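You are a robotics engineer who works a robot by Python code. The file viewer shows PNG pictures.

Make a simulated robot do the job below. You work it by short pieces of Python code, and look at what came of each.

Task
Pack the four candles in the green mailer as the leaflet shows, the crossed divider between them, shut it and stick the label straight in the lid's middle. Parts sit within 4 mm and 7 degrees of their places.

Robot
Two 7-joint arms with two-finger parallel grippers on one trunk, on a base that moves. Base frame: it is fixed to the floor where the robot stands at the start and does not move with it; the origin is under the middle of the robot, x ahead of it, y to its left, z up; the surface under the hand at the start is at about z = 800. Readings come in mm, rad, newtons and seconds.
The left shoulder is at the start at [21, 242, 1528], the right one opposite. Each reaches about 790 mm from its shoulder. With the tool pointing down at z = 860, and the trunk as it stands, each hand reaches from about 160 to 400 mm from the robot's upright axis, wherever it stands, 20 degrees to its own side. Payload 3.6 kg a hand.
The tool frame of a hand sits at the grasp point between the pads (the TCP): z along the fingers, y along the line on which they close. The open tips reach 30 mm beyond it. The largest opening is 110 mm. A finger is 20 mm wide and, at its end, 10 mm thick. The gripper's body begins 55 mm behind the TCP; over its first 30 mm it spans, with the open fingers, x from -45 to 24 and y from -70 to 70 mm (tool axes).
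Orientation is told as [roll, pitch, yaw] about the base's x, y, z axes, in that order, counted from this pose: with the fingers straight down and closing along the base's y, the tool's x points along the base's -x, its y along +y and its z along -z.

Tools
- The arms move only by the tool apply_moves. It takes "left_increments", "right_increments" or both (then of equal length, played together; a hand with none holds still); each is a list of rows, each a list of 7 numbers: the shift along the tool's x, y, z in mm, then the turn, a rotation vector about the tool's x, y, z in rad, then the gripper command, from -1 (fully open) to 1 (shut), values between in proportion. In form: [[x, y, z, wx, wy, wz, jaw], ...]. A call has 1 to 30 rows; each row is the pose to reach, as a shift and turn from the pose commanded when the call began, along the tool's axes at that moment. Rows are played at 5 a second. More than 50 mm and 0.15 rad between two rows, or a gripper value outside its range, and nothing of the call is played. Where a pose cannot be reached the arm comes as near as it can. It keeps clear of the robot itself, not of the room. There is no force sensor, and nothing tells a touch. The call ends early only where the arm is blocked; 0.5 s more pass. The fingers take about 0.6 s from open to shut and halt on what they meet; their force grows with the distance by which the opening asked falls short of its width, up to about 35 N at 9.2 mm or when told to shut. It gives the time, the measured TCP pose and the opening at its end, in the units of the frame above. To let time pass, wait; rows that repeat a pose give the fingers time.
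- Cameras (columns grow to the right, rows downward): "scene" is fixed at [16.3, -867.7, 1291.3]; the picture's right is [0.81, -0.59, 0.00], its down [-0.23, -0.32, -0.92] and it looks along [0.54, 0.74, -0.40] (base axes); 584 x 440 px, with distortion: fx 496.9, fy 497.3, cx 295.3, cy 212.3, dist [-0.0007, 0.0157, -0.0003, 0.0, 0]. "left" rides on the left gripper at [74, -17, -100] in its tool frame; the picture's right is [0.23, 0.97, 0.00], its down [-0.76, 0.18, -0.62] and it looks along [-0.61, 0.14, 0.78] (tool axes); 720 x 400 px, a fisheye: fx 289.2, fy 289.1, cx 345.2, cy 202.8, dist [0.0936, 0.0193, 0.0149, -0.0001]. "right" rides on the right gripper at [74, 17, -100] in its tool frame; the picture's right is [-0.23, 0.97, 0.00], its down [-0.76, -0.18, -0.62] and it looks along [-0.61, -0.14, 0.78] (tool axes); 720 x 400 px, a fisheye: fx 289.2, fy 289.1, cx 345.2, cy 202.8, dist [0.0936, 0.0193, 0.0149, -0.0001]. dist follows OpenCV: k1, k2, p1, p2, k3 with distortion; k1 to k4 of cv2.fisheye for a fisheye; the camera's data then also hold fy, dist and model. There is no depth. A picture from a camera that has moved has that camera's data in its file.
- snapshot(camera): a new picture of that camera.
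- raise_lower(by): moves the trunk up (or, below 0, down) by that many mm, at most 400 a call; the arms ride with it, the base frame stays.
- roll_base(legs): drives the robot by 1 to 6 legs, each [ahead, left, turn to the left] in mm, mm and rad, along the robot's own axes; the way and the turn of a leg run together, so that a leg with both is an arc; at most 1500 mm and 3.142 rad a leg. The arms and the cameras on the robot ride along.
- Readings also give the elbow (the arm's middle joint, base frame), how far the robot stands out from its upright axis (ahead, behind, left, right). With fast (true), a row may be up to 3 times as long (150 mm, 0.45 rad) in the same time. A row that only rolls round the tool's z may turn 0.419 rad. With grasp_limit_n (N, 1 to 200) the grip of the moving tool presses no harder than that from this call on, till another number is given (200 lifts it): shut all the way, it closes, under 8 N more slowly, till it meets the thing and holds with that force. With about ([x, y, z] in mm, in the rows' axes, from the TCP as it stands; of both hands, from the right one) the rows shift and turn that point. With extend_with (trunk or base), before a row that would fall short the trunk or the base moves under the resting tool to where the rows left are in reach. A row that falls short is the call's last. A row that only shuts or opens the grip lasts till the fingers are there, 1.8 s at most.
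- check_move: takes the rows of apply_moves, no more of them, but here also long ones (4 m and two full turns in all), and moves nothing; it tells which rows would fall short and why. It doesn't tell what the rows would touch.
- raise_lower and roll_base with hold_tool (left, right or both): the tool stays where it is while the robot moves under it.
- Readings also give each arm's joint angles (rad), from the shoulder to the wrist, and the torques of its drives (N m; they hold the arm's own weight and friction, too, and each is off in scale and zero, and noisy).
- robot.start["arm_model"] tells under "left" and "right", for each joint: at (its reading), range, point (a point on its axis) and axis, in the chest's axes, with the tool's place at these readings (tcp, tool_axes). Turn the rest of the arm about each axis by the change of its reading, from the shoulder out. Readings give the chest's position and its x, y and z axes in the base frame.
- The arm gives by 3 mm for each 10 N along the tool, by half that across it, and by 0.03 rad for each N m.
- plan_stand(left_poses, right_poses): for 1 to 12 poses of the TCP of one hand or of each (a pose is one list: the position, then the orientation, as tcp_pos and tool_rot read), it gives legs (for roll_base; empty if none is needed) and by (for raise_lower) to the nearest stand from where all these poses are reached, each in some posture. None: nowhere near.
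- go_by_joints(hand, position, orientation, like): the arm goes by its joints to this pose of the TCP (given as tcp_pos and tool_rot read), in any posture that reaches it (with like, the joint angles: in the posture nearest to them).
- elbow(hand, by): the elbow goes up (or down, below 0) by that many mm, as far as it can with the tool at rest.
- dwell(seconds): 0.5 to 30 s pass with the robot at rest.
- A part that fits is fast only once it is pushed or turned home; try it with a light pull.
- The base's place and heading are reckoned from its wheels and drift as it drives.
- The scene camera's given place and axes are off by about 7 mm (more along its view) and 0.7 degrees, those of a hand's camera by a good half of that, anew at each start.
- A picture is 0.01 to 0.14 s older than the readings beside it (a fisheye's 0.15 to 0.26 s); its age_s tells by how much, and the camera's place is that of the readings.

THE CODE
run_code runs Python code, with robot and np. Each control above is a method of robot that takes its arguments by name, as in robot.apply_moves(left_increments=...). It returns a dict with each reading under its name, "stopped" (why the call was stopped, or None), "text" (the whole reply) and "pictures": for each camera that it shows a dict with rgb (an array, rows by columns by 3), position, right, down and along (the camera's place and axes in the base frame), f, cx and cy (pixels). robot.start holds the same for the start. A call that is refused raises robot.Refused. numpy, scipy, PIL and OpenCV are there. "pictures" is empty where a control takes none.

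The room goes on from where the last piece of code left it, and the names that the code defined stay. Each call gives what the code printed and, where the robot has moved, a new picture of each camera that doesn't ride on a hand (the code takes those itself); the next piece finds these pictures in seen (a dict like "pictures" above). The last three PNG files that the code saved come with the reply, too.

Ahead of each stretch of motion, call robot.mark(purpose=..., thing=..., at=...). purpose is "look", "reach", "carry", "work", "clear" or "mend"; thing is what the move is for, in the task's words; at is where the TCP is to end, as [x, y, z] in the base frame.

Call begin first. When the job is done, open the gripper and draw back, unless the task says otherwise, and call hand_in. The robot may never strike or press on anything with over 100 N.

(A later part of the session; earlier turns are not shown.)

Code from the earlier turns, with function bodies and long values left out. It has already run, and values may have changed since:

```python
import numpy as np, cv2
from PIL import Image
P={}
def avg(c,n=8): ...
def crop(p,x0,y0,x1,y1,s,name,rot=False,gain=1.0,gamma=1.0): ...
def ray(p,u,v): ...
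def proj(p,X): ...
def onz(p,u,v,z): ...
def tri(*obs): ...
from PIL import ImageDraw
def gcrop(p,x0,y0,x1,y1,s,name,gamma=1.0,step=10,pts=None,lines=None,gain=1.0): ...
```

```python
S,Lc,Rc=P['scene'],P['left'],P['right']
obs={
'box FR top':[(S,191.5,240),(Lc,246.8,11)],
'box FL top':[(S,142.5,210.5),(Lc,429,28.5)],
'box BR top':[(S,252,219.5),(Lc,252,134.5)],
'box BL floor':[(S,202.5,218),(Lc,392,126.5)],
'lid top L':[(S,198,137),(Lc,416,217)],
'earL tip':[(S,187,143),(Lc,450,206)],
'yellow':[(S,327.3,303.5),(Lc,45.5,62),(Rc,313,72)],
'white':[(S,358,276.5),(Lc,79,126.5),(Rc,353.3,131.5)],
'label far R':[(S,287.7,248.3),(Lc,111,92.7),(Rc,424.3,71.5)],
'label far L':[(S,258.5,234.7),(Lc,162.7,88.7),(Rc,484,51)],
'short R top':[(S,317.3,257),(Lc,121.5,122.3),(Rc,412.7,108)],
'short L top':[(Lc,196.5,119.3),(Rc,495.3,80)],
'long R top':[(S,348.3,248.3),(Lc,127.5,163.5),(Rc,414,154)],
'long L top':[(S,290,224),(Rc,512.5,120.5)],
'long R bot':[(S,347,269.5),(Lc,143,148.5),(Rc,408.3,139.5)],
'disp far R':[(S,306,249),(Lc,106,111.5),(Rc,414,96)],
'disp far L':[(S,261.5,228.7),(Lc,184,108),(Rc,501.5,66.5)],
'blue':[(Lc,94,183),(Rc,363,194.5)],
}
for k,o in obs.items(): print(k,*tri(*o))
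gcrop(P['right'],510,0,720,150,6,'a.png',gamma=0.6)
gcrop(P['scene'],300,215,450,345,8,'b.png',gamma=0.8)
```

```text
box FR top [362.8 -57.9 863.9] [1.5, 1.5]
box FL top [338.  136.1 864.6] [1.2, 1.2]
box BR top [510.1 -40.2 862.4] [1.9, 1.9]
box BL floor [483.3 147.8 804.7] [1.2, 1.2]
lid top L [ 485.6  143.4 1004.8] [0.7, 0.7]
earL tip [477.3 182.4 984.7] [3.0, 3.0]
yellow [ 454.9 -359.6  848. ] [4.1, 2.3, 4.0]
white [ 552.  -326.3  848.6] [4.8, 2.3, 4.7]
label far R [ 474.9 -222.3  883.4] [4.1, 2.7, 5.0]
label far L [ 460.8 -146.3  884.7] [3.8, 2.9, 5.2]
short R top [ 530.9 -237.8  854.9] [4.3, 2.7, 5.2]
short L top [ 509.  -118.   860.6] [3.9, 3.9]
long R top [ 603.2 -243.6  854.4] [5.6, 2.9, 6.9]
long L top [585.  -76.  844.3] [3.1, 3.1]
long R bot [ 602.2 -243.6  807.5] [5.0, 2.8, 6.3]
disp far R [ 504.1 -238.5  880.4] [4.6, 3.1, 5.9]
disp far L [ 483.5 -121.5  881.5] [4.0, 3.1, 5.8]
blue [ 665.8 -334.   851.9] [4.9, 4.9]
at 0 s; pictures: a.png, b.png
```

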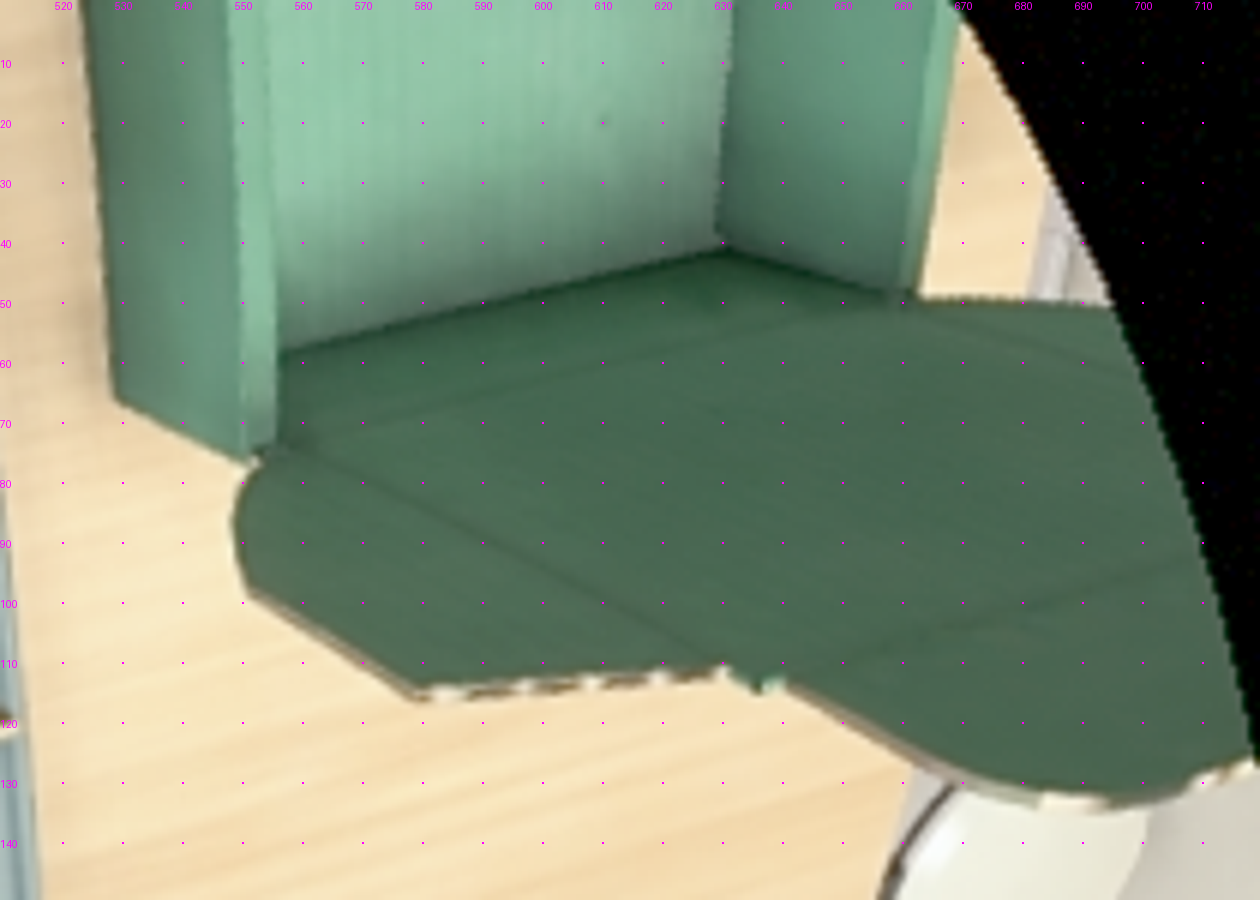

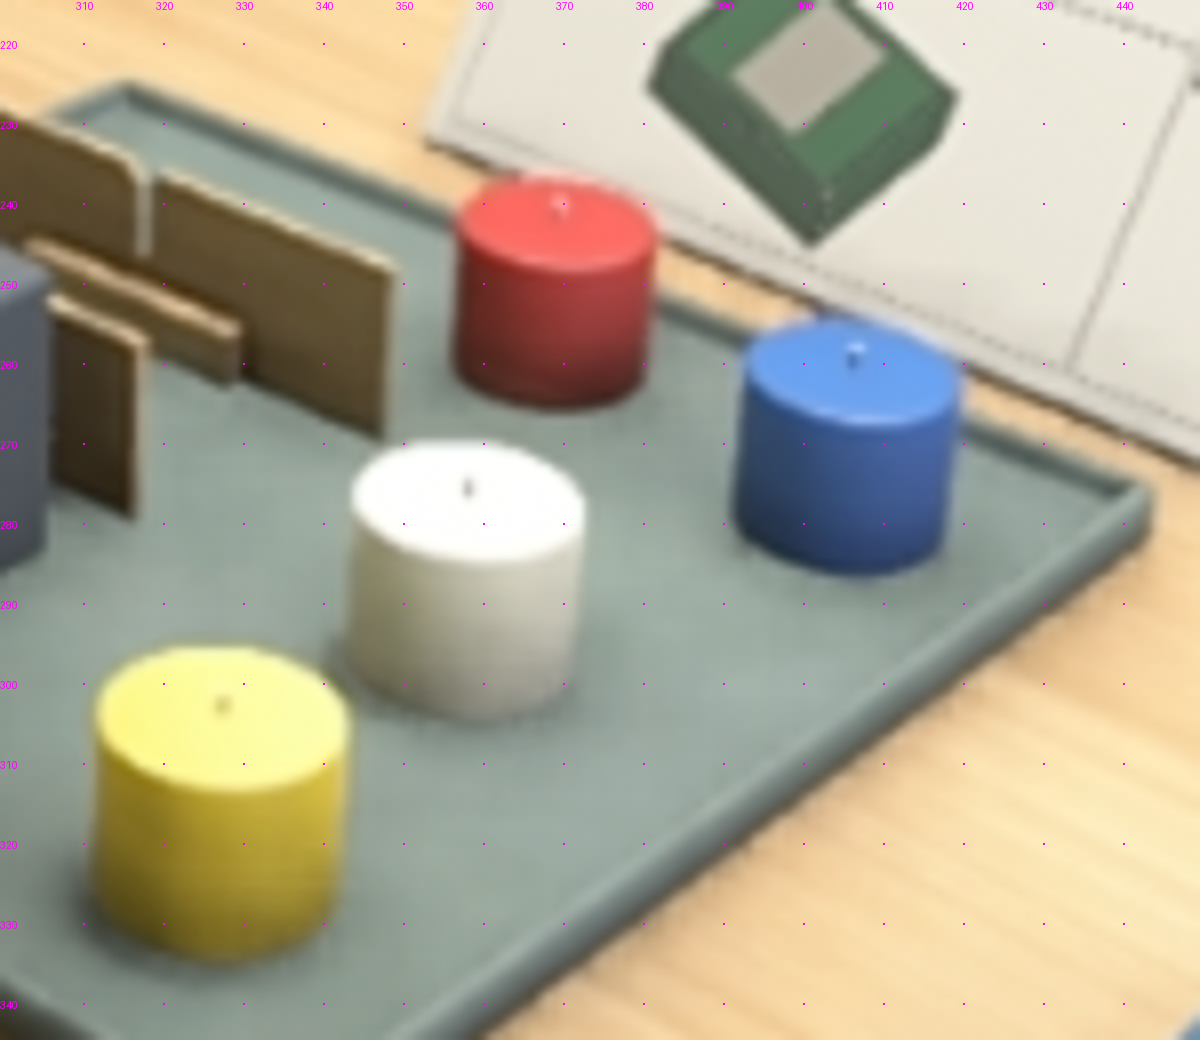

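```python
from scipy.spatial.transform import Rotation as Rot
R0=np.diag([-1.,1,-1])
def rpy2R(r): return Rot.from_euler('xyz',r).as_matrix()@R0
def R2rpy(R): return Rot.from_matrix(R@R0.T).as_euler('xyz')
st=robot.snapshot(camera='left'); print({k:v for k,v in st.items() if k not in('pictures',)})
def toolpose(r,h): return np.array(r[h+'_tcp_pos'],float),rpy2R(r[h+'_tool_rot'])
def fingerlines(t,R,gap=110):
    Ls=[]
    for s in(-1,1):
        y0=s*gap/2;y1=s*(gap/2+10)
        Ls.append([t+R@np.array(q) for q in[(10,y0,-30),(10,y0,30),(-10,y0,30),(-10,y0,-30)]])
        Ls.append([t+R@np.array(q) for q in[(10,y0,30),(10,y1,30),(10,y1,0)]])
    return Ls
tl,Rl=toolpose(robot.start,'left'); tr,Rr=toolpose(robot.start,'right')
gcrop(P['left'],60,90,620,350,2,'a.png',gamma=0.6,step=20,lines=fingerlines(tl,Rl))
gcrop(P['right'],100,100,660,380,2,'b.png',gamma=0.6,step=20,lines=fingerlines(tr,Rr))
gcrop(P['scene'],135,0,365,160,6,'c.png',gamma=0.8,lines=fingerlines(tr,Rr)+fingerlines(tl,Rl))
```

```text
{'stopped': None, 'text': 'taken', 'taken': ''}
at 0 s; pictures: a.png, b.png, c.png
```

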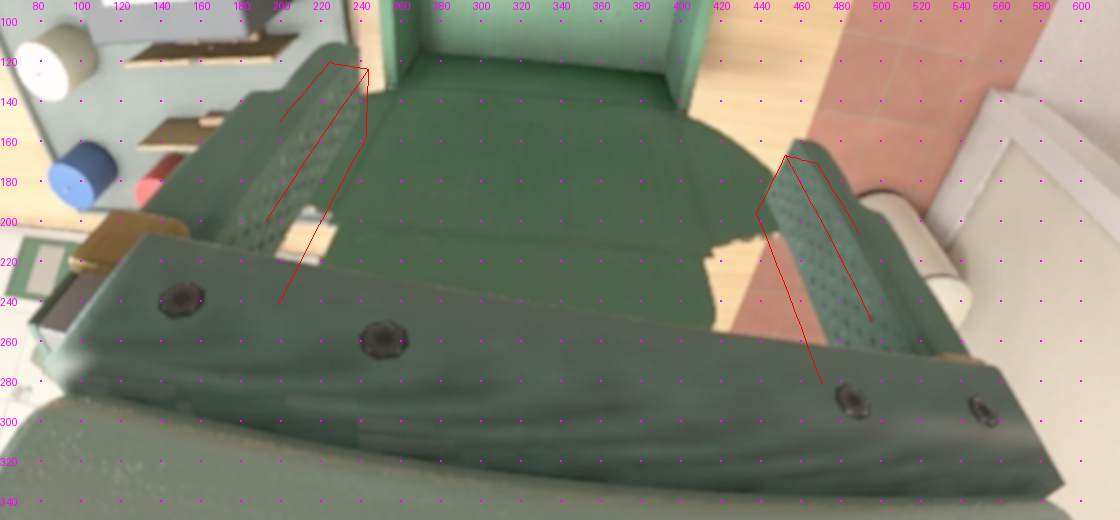

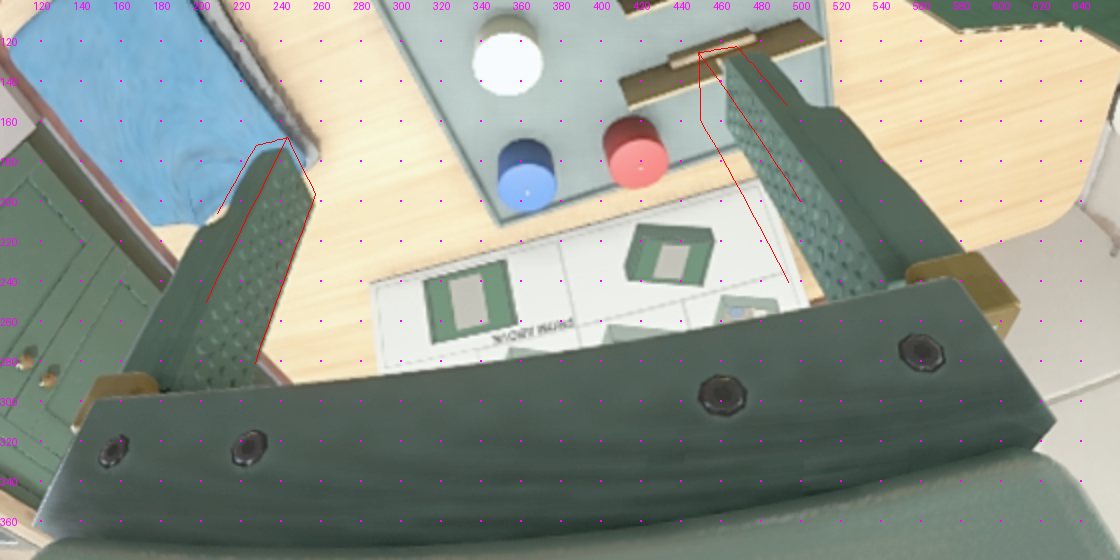

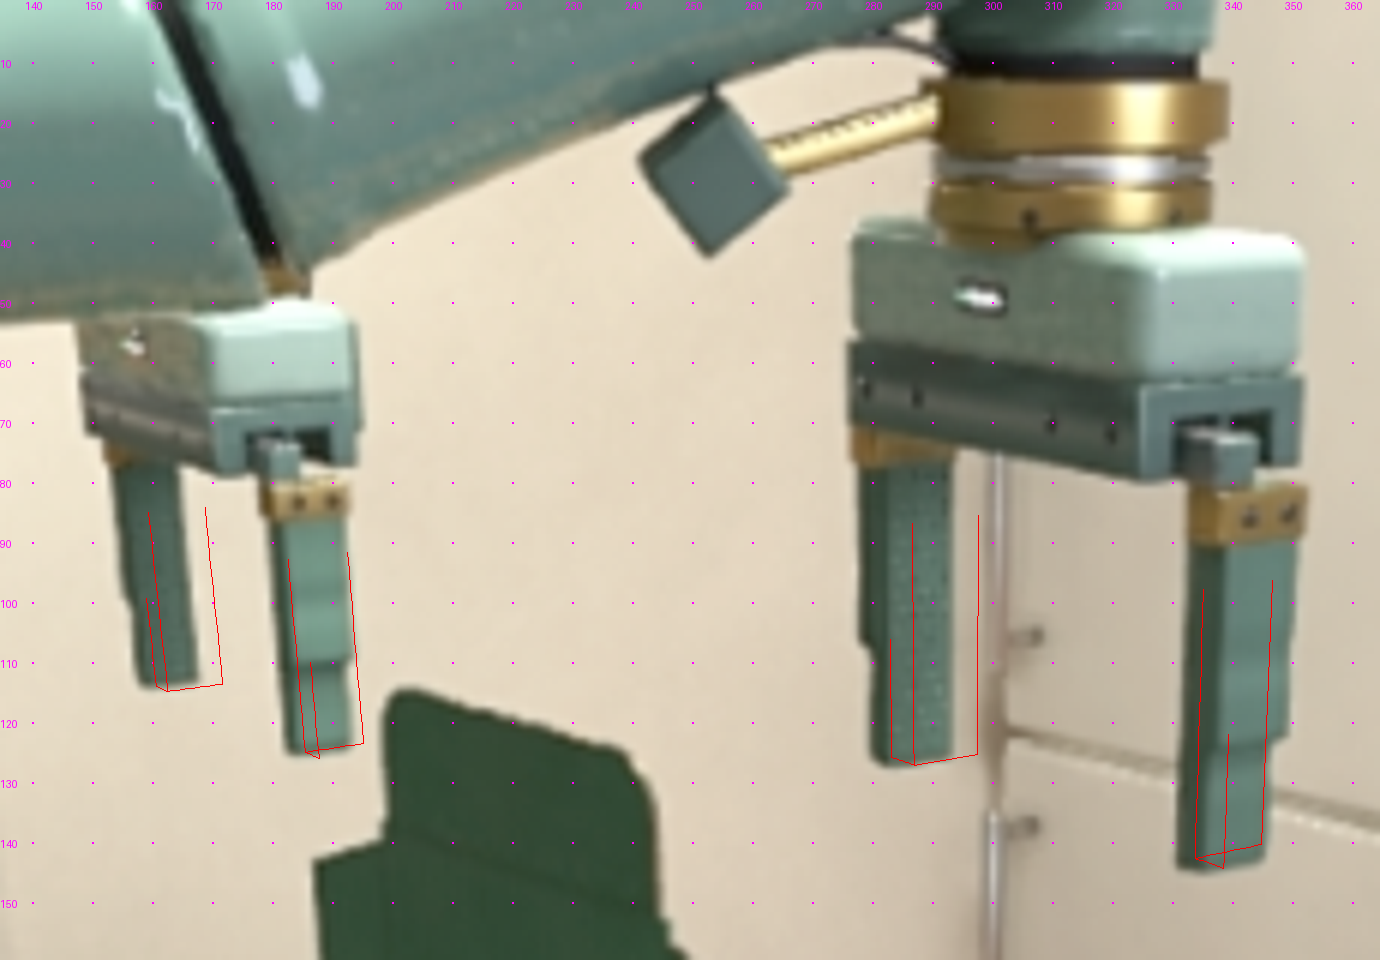

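```python
def montage(files,name,cols=2):
    ims=[Image.open(f) for f in files]; w=max(i.width for i in ims); h=max(i.height for i in ims)
    rows=(len(ims)+cols-1)//cols
    M=Image.new('RGB',(w*cols,h*rows))
    for i,im in enumerate(ims): M.paste(im,((i%cols)*w,(i//cols)*h))
    M.save(name)
import os
os.makedirs('t',exist_ok=True)
gcrop(P['left'],190,100,260,170,10,'t/1.jpg',gamma=0.6,step=5)
gcrop(P['left'],425,145,495,215,10,'t/2.jpg',gamma=0.6,step=5)
gcrop(P['right'],200,160,270,230,10,'t/3.jpg',gamma=0.6,step=5)
gcrop(P['right'],445,110,515,180,10,'t/4.jpg',gamma=0.6,step=5)
montage([f't/{i}.jpg' for i in (1,2,3,4)],'a.png')
gcrop(P['scene'],145,90,205,135,12,'t/1.jpg',gamma=0.8,step=5)
gcrop(P['scene'],270,100,355,150,12,'t/2.jpg',gamma=0.8,step=5)
montage([f't/{i}.jpg' for i in (1,2)],'b.png',1)
```

```text
at 0 s; pictures: a.png, b.png
```

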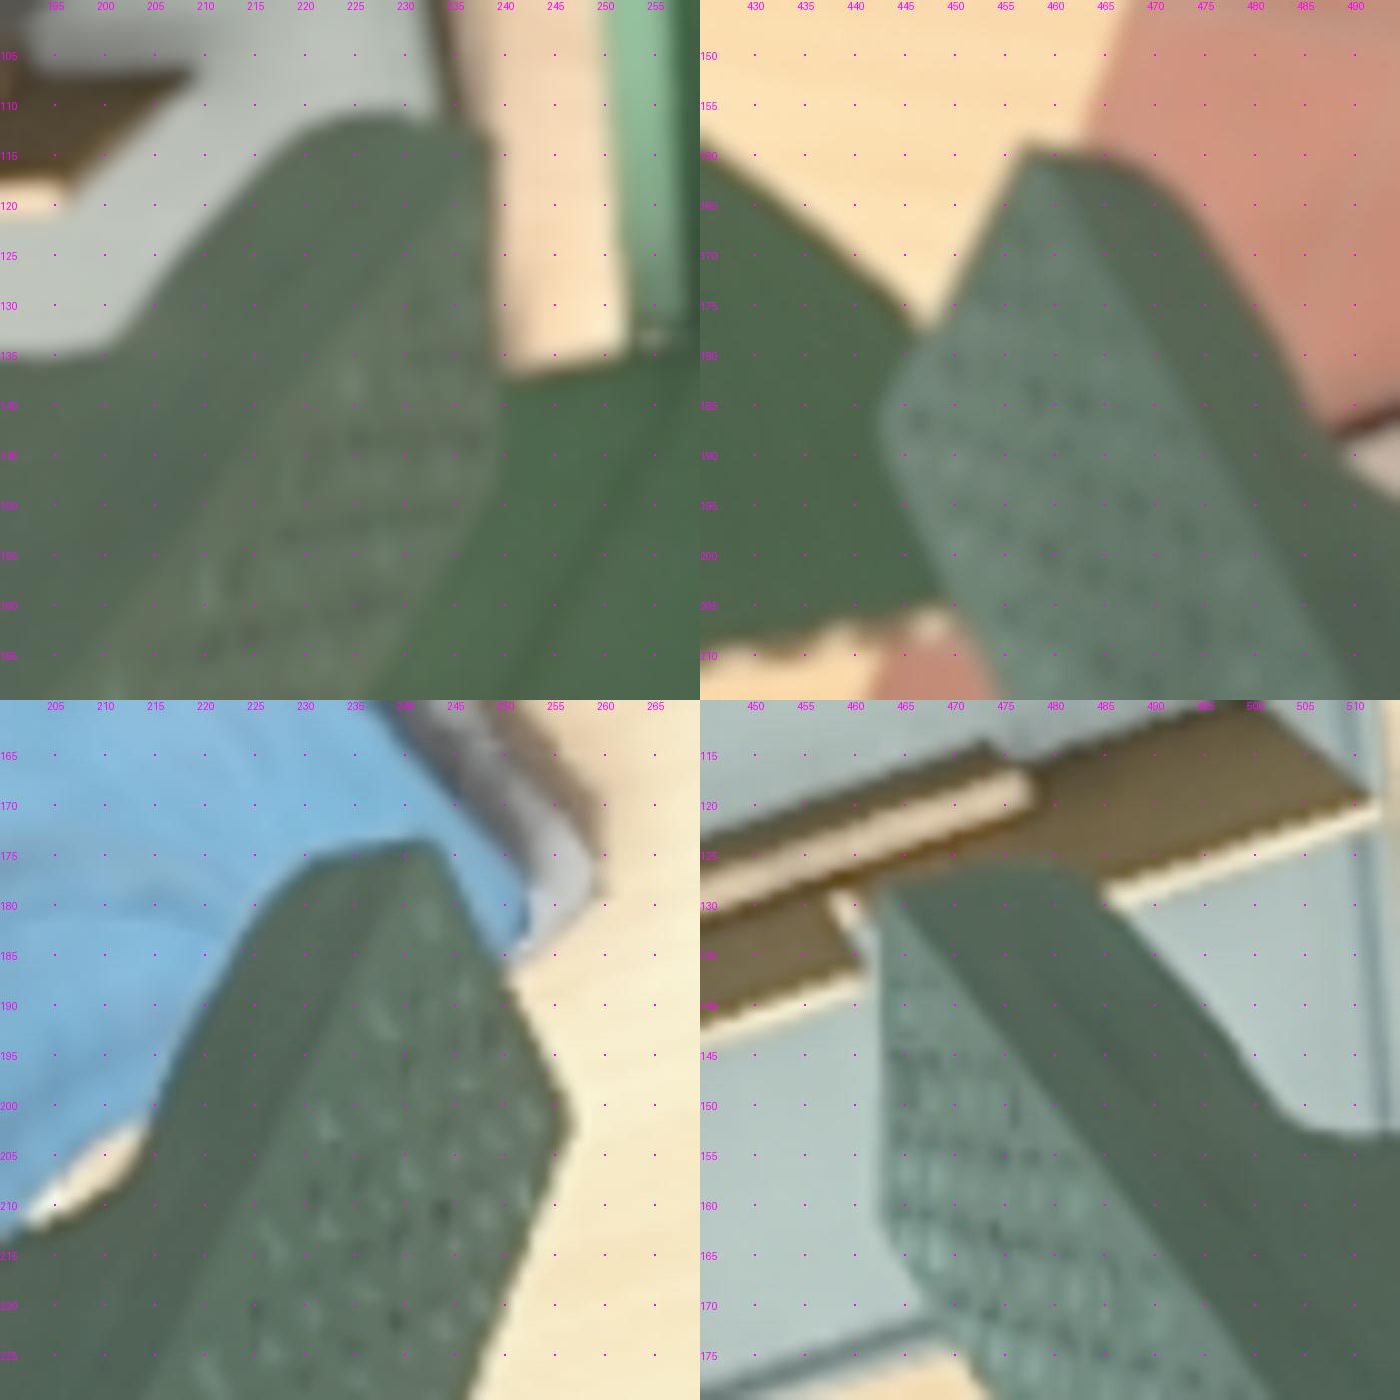

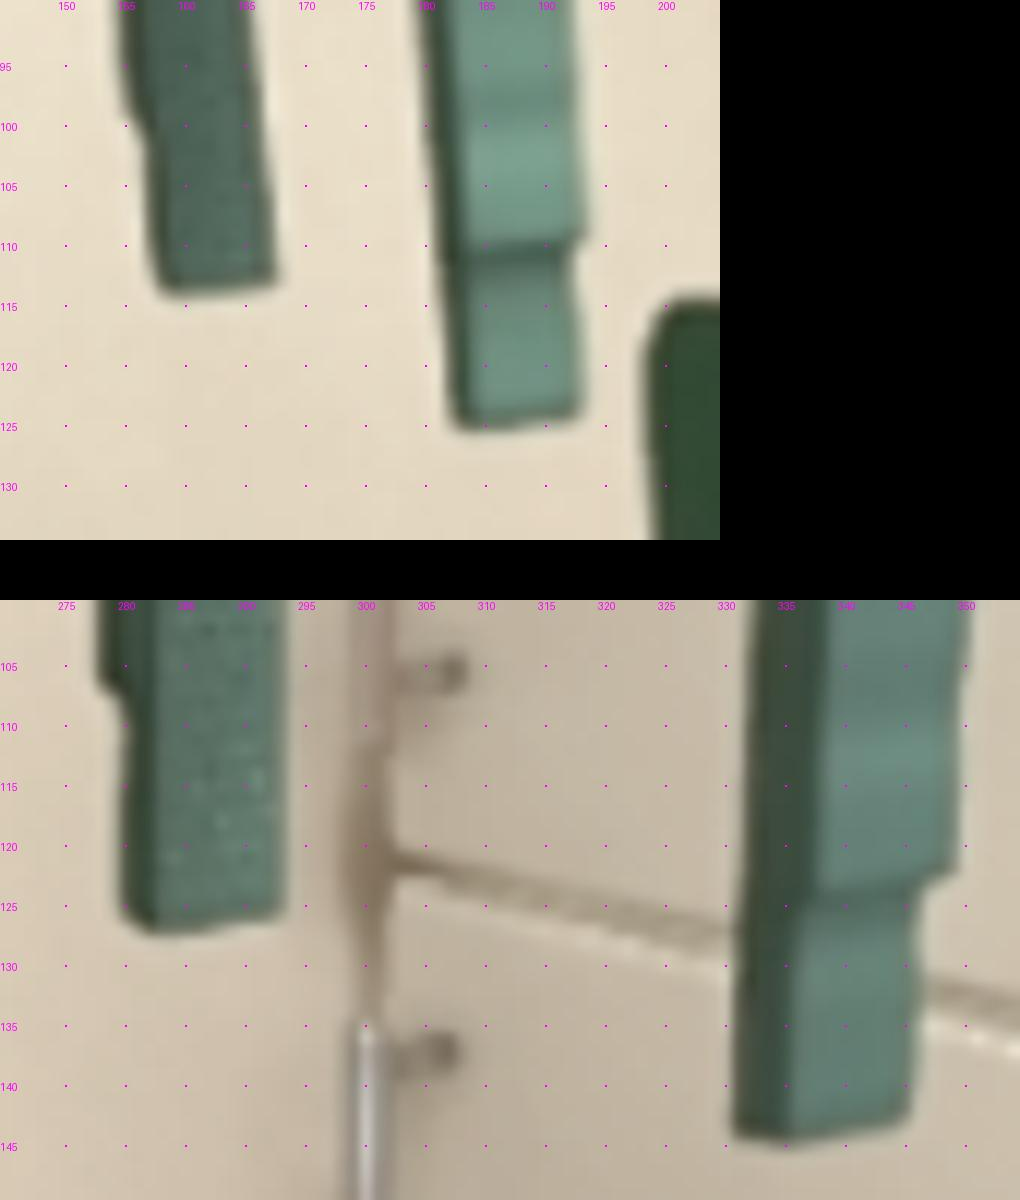

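```python
from scipy.optimize import least_squares
VIEWS={}   # name -> dict(p=picture, cam=name, tools={hand:(t,R,gap)})
def addview(name,p,cam,r):
    VIEWS[name]=dict(p=p,cam=cam,tools={h:(*toolpose(r,h),r[h+'_finger_gap']) for h in('left','right')})
for c in P: addview(c[0].upper()+'0',P[c],c,robot.start)
CAL={c:np.zeros(6) for c in('scene','left','right')}
def corr(p,c6):
    R=np.array([p['right'],p['down'],p['along']]).T
    U,_,Vt=np.linalg.svd(R); R=U@Vt
    Rn=R@Rot.from_rotvec(c6[3:]).as_matrix()
    q=dict(p); q['position']=np.array(p['position'])+R@c6[:3]; q['right'],q['down'],q['along']=Rn.T
    return q
def V(n): return corr(VIEWS[n]['p'],CAL[VIEWS[n]['cam']])
# finger observations: view, hand, sx, sy, outer, u, v
FO=[('L0','left',1,-1,0,238.7,113),('L0','left',-1,-1,0,239,148),('L0','left',1,1,0,457,158.7),('L0','left',-1,1,0,441.8,186.5),
('R0','right',1,-1,0,242.7,173),('R0','right',-1,-1,0,257.3,201.7),('R0','right',1,1,0,462.3,127.5),('R0','right',-1,1,0,462.2,162.5),
('S0','left',1,1,0,159.3,114.3),('S0','left',-1,1,0,167.7,113.3),('S0','left',1,-1,0,182,124.9),('S0','left',1,-1,1,184,125.7),('S0','left',-1,-1,1,193.2,124.7),
('S0','right',1,1,0,282.5,127.5),('S0','right',-1,1,0,293.3,126),('S0','right',1,-1,0,330.5,144.3),('S0','right',1,-1,1,335.5,145.5),('S0','right',-1,-1,1,345.5,143.6)]
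SO=[('L0','left',-2,150.5,239.5),('L0','left',-1,252,260),('L0','left',1,486,290.5),('L0','left',2,551.5,295.5),
('R0','right',-2,156.5,325),('R0','right',-1,224.5,323.7),('R0','right',1,460.7,297),('R0','right',2,560.5,275.7)]
nm={id(S):'S0',id(Lc):'L0',id(Rc):'R0'}
OBS={k:[(nm[id(p)],u,v) for p,u,v in o] for k,o in obs.items()}
OBS['blue']=[('L0',94,183),('R0',363,194.5),('S0',406,260.5)]
OBS['red']=[('R0',419.3,182.3),('S0',369.3,242)]
OBS['box BL floor'].append(('R0',630,41))
OBS['box BR top'].append(('R0',550.5,76.5))
OBS['tray BR']=[('S0',443.5,275.7),('R0',349,213),('L0',98,195)]
OBS['tray FR']=[('R0',259.5,49),('L0',23.5,23),('S0',333.5,360)]
OBS['earR tip']=[('S0',263,171),('R0',578.5,116.5)]
OBS['lid top R']=[('S0',246,153),('R0',636,115)]
def BA(verbose=True,sig=0.6):
    keys=list(OBS); 
    X0=np.array([tri(*[(V(n),u,v) for n,u,v in OBS[k]])[0] for k in keys])
    cams=list(CAL)
    g0=np.array([0,30,10,24,-65,24,46.])
    x0=np.concatenate([np.concatenate([CAL[c] for c in cams]),g0,X0.ravel()])
    nc=6*len(cams)
    def res(x):
        C={c:x[6*i:6*i+6] for i,c in enumerate(cams)}; g=x[nc:nc+7]; X=x[nc+7:].reshape(-1,3)
        vs={n:corr(v['p'],C[v['cam']]) for n,v in VIEWS.items()}
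        r=[]
        for c in cams:
            s=(5,0.008) if c.startswith('scene') else (3,0.005)
            r+=list(C[c][:3]/s[0])+list(C[c][3:]/s[1])
        r+=list((g-g0)/np.array([1.5,1,0.5,1.5,10,10,10]))
        for n,h,sx,sy,o,u,v in FO:
            t,R,gap=VIEWS[n]['tools'][h]
            r+=list((proj(vs[n],t+R@np.array([sx*g[2],sy*(gap/2+g[0]+o*(10-g[0])),g[1]]))[0]-(u,v))/sig)
        for n,h,i,u,v in SO:
            t,R,gap=VIEWS[n]['tools'][h]
            r+=list((proj(vs[n],t+R@np.array([g[3],np.sign(i)*g[4+abs(i)],g[4]]))[0]-(u,v))/sig)
        for k,Xi in zip(keys,X):
            for n,u,v in OBS[k]: r+=list((proj(vs[n],Xi)[0]-(u,v))/sig)
        return np.array(r)
    s=least_squares(res,x0,loss='soft_l1',x_scale='jac')
    for i,c in enumerate(cams): CAL[c]=s.x[6*i:6*i+6]
    X=dict(zip(keys,s.x[nc+7:].reshape(-1,3)))
    if verbose:
        for c in cams: print(c,CAL[c][:3],np.degrees(CAL[c][3:]))
        print('g',s.x[nc:nc+7],'rms',np.sqrt(np.mean(s.fun**2)))
        print('finger res',s.fun[nc+7:nc+7+2*len(FO)+2*len(SO)]*sig)
        for k in keys: print(k,X[k],[np.round(proj(V(n),X[k])[0]-(u,v),1).tolist() for n,u,v in OBS[k]])
    return X
X=BA()
```

```text
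scene [ 3.21 -0.54  3.28] [ 0.15  0.27 -0.52]
left [0.65 4.72 3.27] [-0.1  -0.31  0.13]
right [-2.2  -2.15  6.38] [ 0.06 -0.3  -0.04]
g [  1.15  29.56   9.74  23.56 -65.08  25.28  46.17] rms 0.5592451680210695
finger res [ 0.89  0.38 -0.36  0.41 -0.37 -0.41  0.33  0.92 -0.1  -0.36 -0.12 -0.55  0.02  0.39  0.31 -0.24 -0.54  0.1   0.05 -0.01  0.01  0.08  0.02  0.2   0.38 -0.15
  0.28  0.29 -0.12  0.13 -0.07 -0.12 -0.81  0.14  0.16 -0.12 -0.45  0.55  0.11  0.07  0.17 -0.38 -0.13 -0.71 -0.03  0.38  0.04 -0.02  0.05 -0.04 -0.23 -0.06]
box FR top [370.23 -58.1  862.73] [[-0.3, 0.1], [-0.1, 0.2]]
box FL top [346.   137.32 862.44] [[-0.4, 0.0], [-0.1, 0.1]]
box BR top [517.71 -40.87 862.52] [[-0.1, -0.1], [0.1, -0.5], [-0.0, 0.6]]
box BL floor [492.03 148.14 804.29] [[-0.4, -0.2], [0.0, 0.2], [-0.3, -0.1]]
lid top L [ 494.05  144.88 1003.64] [[-0.0, 0.0], [-0.0, 0.0]]
earL tip [488.86 184.77 982.57] [[1.9, -0.4], [0.1, -0.3]]
yellow [ 458.61 -362.4   849.5 ] [[-0.1, -0.1], [0.1, -0.3], [-0.1, 0.4]]
white [ 555.21 -329.58  849.85] [[0.0, -0.0], [-0.0, -0.8], [0.2, 0.5]]
label far R [ 479.18 -225.99  883.45] [[0.1, 0.1], [-0.1, -0.1], [0.1, 0.0]]
label far L [ 465.6  -150.01  883.65] [[-0.0, 0.2], [-0.1, 0.0], [0.1, 0.0]]
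short R top [ 534.9  -241.42  855.35] [[-0.0, 0.1], [-0.1, -0.3], [0.2, 0.3]]
short L top [ 514.3  -121.49  853.61] [[0.0, 0.1], [-0.0, -0.1]]
long R top [ 607.1  -247.36  855.06] [[0.5, -0.2], [0.0, -0.1], [0.1, -0.3]]
long L top [580.08 -92.02 854.58] [[-0.1, 0.0], [-0.0, 0.1]]
long R bot [ 606.1  -247.35  808.32] [[0.1, 0.1], [-0.1, -0.1], [0.3, -0.0]]
disp far R [ 508.12 -242.1   880.88] [[0.2, -0.3], [0.1, 0.1], [-0.1, -0.3]]
disp far L [ 488.47 -125.18  880.11] [[0.1, 0.4], [-0.1, 0.2], [0.2, -0.3]]
blue [ 668.46 -337.8   849.32] [[-0.1, 0.2], [0.1, -0.5], [0.2, -0.0]]
red [ 665.73 -243.05  849.34] [[-0.0, 0.1], [-0.1, 0.0]]
tray BR [ 732.67 -376.94  813.85] [[-0.2, 0.1], [-0.3, -0.2], [0.1, 0.5]]
tray FR [ 413.54 -433.93  809.08] [[-0.5, 0.2], [0.8, -0.6], [0.2, -0.5]]
earR tip [521.73 -81.07 980.15] [[-0.1, 0.0], [-0.0, 0.0]]
lid top R [ 515.95  -27.96 1004.78] [[0.1, 0.0], [0.0, -0.0]]
at 0 s; pictures: none, as the robot has not moved
```

```python
S,Lc,Rc=V('S0'),V('L0'),V('R0')
for uv in [(104,232),(150,268),(250,345),(380,440)]: print('table edge',onz(S,*uv,800))
for uv in [(100,105),(120,83),(180,45),(250,5)]: print('table edge',onz(Rc,*uv,800))
for uv in [(505,20),(490,100),(466,160),(425,252)]: print('table left edge',onz(Lc,*uv,800))
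for uv in [(209.3,256),(238,272.3),(258.5,234.7),(287.7,248.3)]: print('label',onz(S,*uv,883.5))
for uv in [(262,270),(218,246),(254,271),(257.5,268)]: print('disp',onz(S,*uv,881))
print('leaflet',tri((S,353.5,232),(Rc,480,189)),tri((S,538,309),(Rc,284.5,241),(Lc,53,201)))
def Rt(yaw=0,tilt=0,side=0):
    # tool pointing down, yawed (deg); tilt>0: fingers lean towards -tool x (ahead for yaw 0)
    return Rot.from_euler('z',yaw,degrees=True).as_matrix()@Rot.from_euler('y',-tilt,degrees=True).as_matrix()@Rot.from_euler('x',side,degrees=True).as_matrix()@R0
def pose(t,R): return [float(v) for v in list(t)+list(R2rpy(R))]
for tilt in (15,25):
  print(robot.plan_stand(right_poses=[pose((668,-338,850),Rt(0,tilt)),pose((666,-243,850),Rt(0,tilt)),pose((463,97,850),Rt(7,tilt)),pose((597,-190,865),Rt(100,0)),pose((432,28,865),Rt(97,0))],left_poses=[pose((410,48,865),Rt(7,0))])['text'])
```

```text
table edge [277.81 211.73 800.  ]
table edge [301.33  -6.64 800.  ]
table edge [ 337.54 -324.91  800.  ]
table edge [ 371.63 -570.72  800.  ]
table edge [ 401.4 -756.5  800. ]
table edge [ 383.09 -689.36  800.  ]
table edge [ 368.75 -552.06  800.  ]
table edge [ 352.56 -428.03  800.  ]
table left edge [303.43 250.2  800.  ]
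table left edge [413.11 279.18 800.  ]
table left edge [518.17 287.87 800.  ]
table left edge [743.03 307.08 800.  ]
label [ 351.98 -171.63  883.5 ]
label [ 364.19 -248.28  883.5 ]
label [ 466.34 -148.9   883.5 ]
label [ 479.06 -225.74  883.5 ]
disp [ 402.29 -260.71  881.  ]
disp [ 384.32 -142.25  881.  ]
disp [ 389.82 -255.91  881.  ]
disp [ 399.79 -250.83  881.  ]
leaflet (array([ 742.1, -117.5,  801.8]), [0.3, 0.3]) (array([ 790.7, -533.4,  802.8]), [0.7, 1.1, 0.5])
legs: []
by: -500.0
legs: []
by: -500.0
at 0 s; pictures: scene
```

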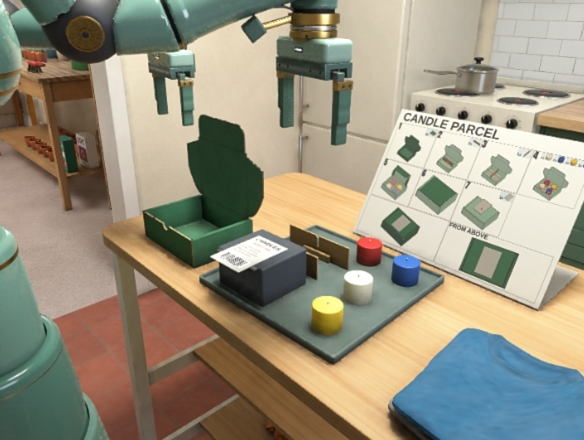

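```python
AM=robot.start['arm_model']
def _rot(a,t):
    K=np.array([[0,-a[2],a[1]],[a[2],0,-a[0]],[-a[1],a[0],0]]); return np.eye(3)+np.sin(t)*K+(1-np.cos(t))*K@K
ARM={h:dict(at=np.array(m['at']),rng=np.array(m['range']),pt=np.array(m['point']),ax=np.array([np.array(a)/np.linalg.norm(a) for a in m['axis']]),tcp=np.array(m['tcp']),R=Rot.from_matrix(np.array(m['tool_axes']).T).as_matrix()) for h,m in AM.items()}
def fk(h,q,chest=(1.5,-0.7,1527.6),CR=np.eye(3)):
    m=ARM[h]; R=np.array(CR,float); t=np.array(chest,float); pts=[];axs=[]
    for i in range(7):
        pts.append(R@m['pt'][i]+t); axs.append(R@m['ax'][i])
        Ri=_rot(m['ax'][i],q[i]-m['at'][i]); t=t+R@(m['pt'][i]-Ri@m['pt'][i]); R=R@Ri
    return R@m['tcp']+t,R@m['R'],np.array(pts),np.array(axs)
def ik(h,t,R,q0,chest,CR=np.eye(3),it=60,margin=0.03):
    q=np.array(q0,float); rng=ARM[h]['rng']
    for _ in range(it):
        p,Rq,pts,axs=fk(h,q,chest,CR)
        e=np.concatenate([(np.array(t)-p)/300,Rot.from_matrix(R@Rq.T).as_rotvec()])
        if np.linalg.norm(e)<2e-4: break
        J=np.concatenate([np.cross(axs,p-pts).T/300,axs.T])
        act=np.ones(7)
        for _ in range(3):
            Jw=J*act
            dq=Jw.T@np.linalg.solve(Jw@Jw.T+1e-3*np.eye(6),e)
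            bad=((q+dq<rng[:,0]+margin)&(q<rng[:,0]+margin+1e-6)&(dq<0))|((q+dq>rng[:,1]-margin)&(q>rng[:,1]-margin-1e-6)&(dq>0))
            if not bad.any(): break
            act[bad]=0
        dq*=min(1,0.3/(np.abs(dq).max()+1e-9))
        q=np.clip(q+dq,rng[:,0]+margin,rng[:,1]-margin)
    p,Rq,pts,axs=fk(h,q,chest,CR)
    return q,np.linalg.norm(np.array(t)-p),np.linalg.norm(Rot.from_matrix(R@Rq.T).as_rotvec()),pts[3]
def track(h,poses,q0,chest,n=12,CR=np.eye(3),names=None):
    q=np.array(q0); t0,Ra,_,_=fk(h,q,chest,CR)
    for j,(t,R) in enumerate(poses):
        rv=Rot.from_matrix(R@Ra.T).as_rotvec(); worst=0
        for s in np.linspace(0,1,n+1)[1:]:
            q,e,er,el=ik(h,t0+(np.array(t)-t0)*s,Rot.from_rotvec(rv*s).as_matrix()@Ra,q,chest,CR); worst=max(worst,e+300*er)
        print(names[j] if names else j,np.array(t),'q',q,'err %.1f'%worst,'elbow',el.round())
        t0,Ra=np.array(t,float),R
    return q
for dz in(-300,-400):
  ch=(1.5,-0.7,1527.6+dz); print(dz)
  for yw in (100,-80):
    track('right',[((597,-190,1000),Rt(yw)),((597,-190,865),Rt(yw)),((432,28,950),Rt(yw-3)),((432,28,865),Rt(yw-3))],ARM['right']['at'],ch)
  track('right',[((668,-338,850),Rt(0,25)),((666,-243,850),Rt(0,25)),((463,97,850),Rt(7,25))],ARM['right']['at'],ch)
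for x in (600,640,680,720,760,800):
  print(x,robot.plan_stand(right_poses=[pose((x,-242,850),Rt(0,0))])['text'].replace('\n',' '))
```

```text
-300
0 [ 597 -190 1000] q [ 1.14 -0.08 -0.04  0.75  2.21  2.43  0.55] err 0.0 elbow [ 316. -216. 1126.]
1 [ 597 -190  865] q [ 1.19 -0.11  0.21  0.19  2.41  1.65  0.97] err 1.0 elbow [ 320. -215. 1138.]
2 [432  28 950] q [ 1.34 -0.37 -0.27  0.06  2.83  1.94  1.2 ] err 170.8 elbow [ 308. -122. 1189.]
3 [432  28 865] q [ 1.16 -0.37 -0.22  0.06  2.83  1.66  1.32] err 169.3 elbow [ 297. -123. 1139.]
0 [ 597 -190 1000] q [ 1.05 -0.32  0.43  1.12  1.3   2.83  2.97] err 128.1 elbow [ 295. -157. 1102.]
1 [ 597 -190  865] q [ 0.8  -0.24  0.31  1.23  1.49  2.83  2.97] err 149.7 elbow [ 260. -175. 1036.]
2 [432  28 950] q [ 0.43 -0.37 -0.08  1.69  1.56  2.83  2.97] err 256.9 elbow [ 169. -127.  977.]
3 [432  28 865] q [ 0.37 -0.37 -0.04  1.64  1.58  2.83  2.97] err 255.4 elbow [ 154. -128.  968.]
0 [ 668 -338  850] q [1.08 0.03 0.76 0.4  2.35 1.14 2.47] err 14.6 elbow [ 305. -270. 1099.]
1 [ 666 -243  850] q [ 1.11 -0.13  0.88  0.35  2.09  1.06  2.68] err 10.3 elbow [ 310. -225. 1107.]
2 [463  97 850] q [ 0.39 -0.37 -0.55  1.36  2.32  1.83  2.97] err 56.7 elbow [ 154. -115.  974.]
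-400
0 [ 597 -190 1000] q [ 1.37 -0.26  0.48  0.73  1.44  2.67  0.16] err 0.1 elbow [ 325. -175. 1092.]
1 [ 597 -190  865] q [ 1.15 -0.27  0.54  0.71  1.77  2.18  0.51] err 0.0 elbow [ 309. -172. 1027.]
2 [432  28 950] q [ 1.14 -0.05 -0.95  1.42  2.83  2.83  1.35] err 62.9 elbow [ 310. -202. 1013.]
3 [432  28 865] q [ 0.92 -0.07 -0.91  1.4   2.75  2.66  1.38] err 5.7 elbow [ 279. -197.  956.]
0 [ 597 -190 1000] q [ 1.32 -0.36  0.62  0.95  1.08  2.83  2.97] err 31.6 elbow [ 315. -147. 1077.]
1 [ 597 -190  865] q [ 0.98 -0.3   0.39  1.16  1.35  2.83  2.97] err 84.2 elbow [ 286. -161.  981.]
2 [432  28 950] q [ 0.56 -0.37 -0.09  1.69  1.54  2.83  2.97] err 293.3 elbow [ 200. -126.  898.]
3 [432  28 865] q [ 0.45 -0.37 -0.08  1.7   1.56  2.83  2.97] err 290.0 elbow [ 172. -127.  879.]
0 [ 668 -338  850] q [ 1.1  -0.01  0.55  0.69  2.34  1.54  2.34] err 0.1 elbow [ 311. -255. 1009.]
1 [ 666 -243  850] q [ 1.04 -0.18  0.48  0.81  2.25  1.58  2.46] err 0.1 elbow [ 301. -198.  995.]
2 [463  97 850] q [ 0.6  -0.37 -0.68  1.42  2.25  2.18  2.97] err 13.0 elbow [ 200. -112.  906.]
600 legs: [] by: -500.0
640 legs: [[75.0, 0.0, 0.0]] by: -400.0
680 legs: [[75.0, -75.0, 0.0]] by: -500.0
720 legs: [[225.0, -75.0, 0.0]] by: -300.0
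760 legs: [[150.0, -75.0, 0.0], [0.0, 0.0, 0.262]] by: -400.0
800 legs: [[150.0, -75.0, 0.0], [0.0, 0.0, 0.524]] by: -400.0
at 0 s; pictures: scene
```

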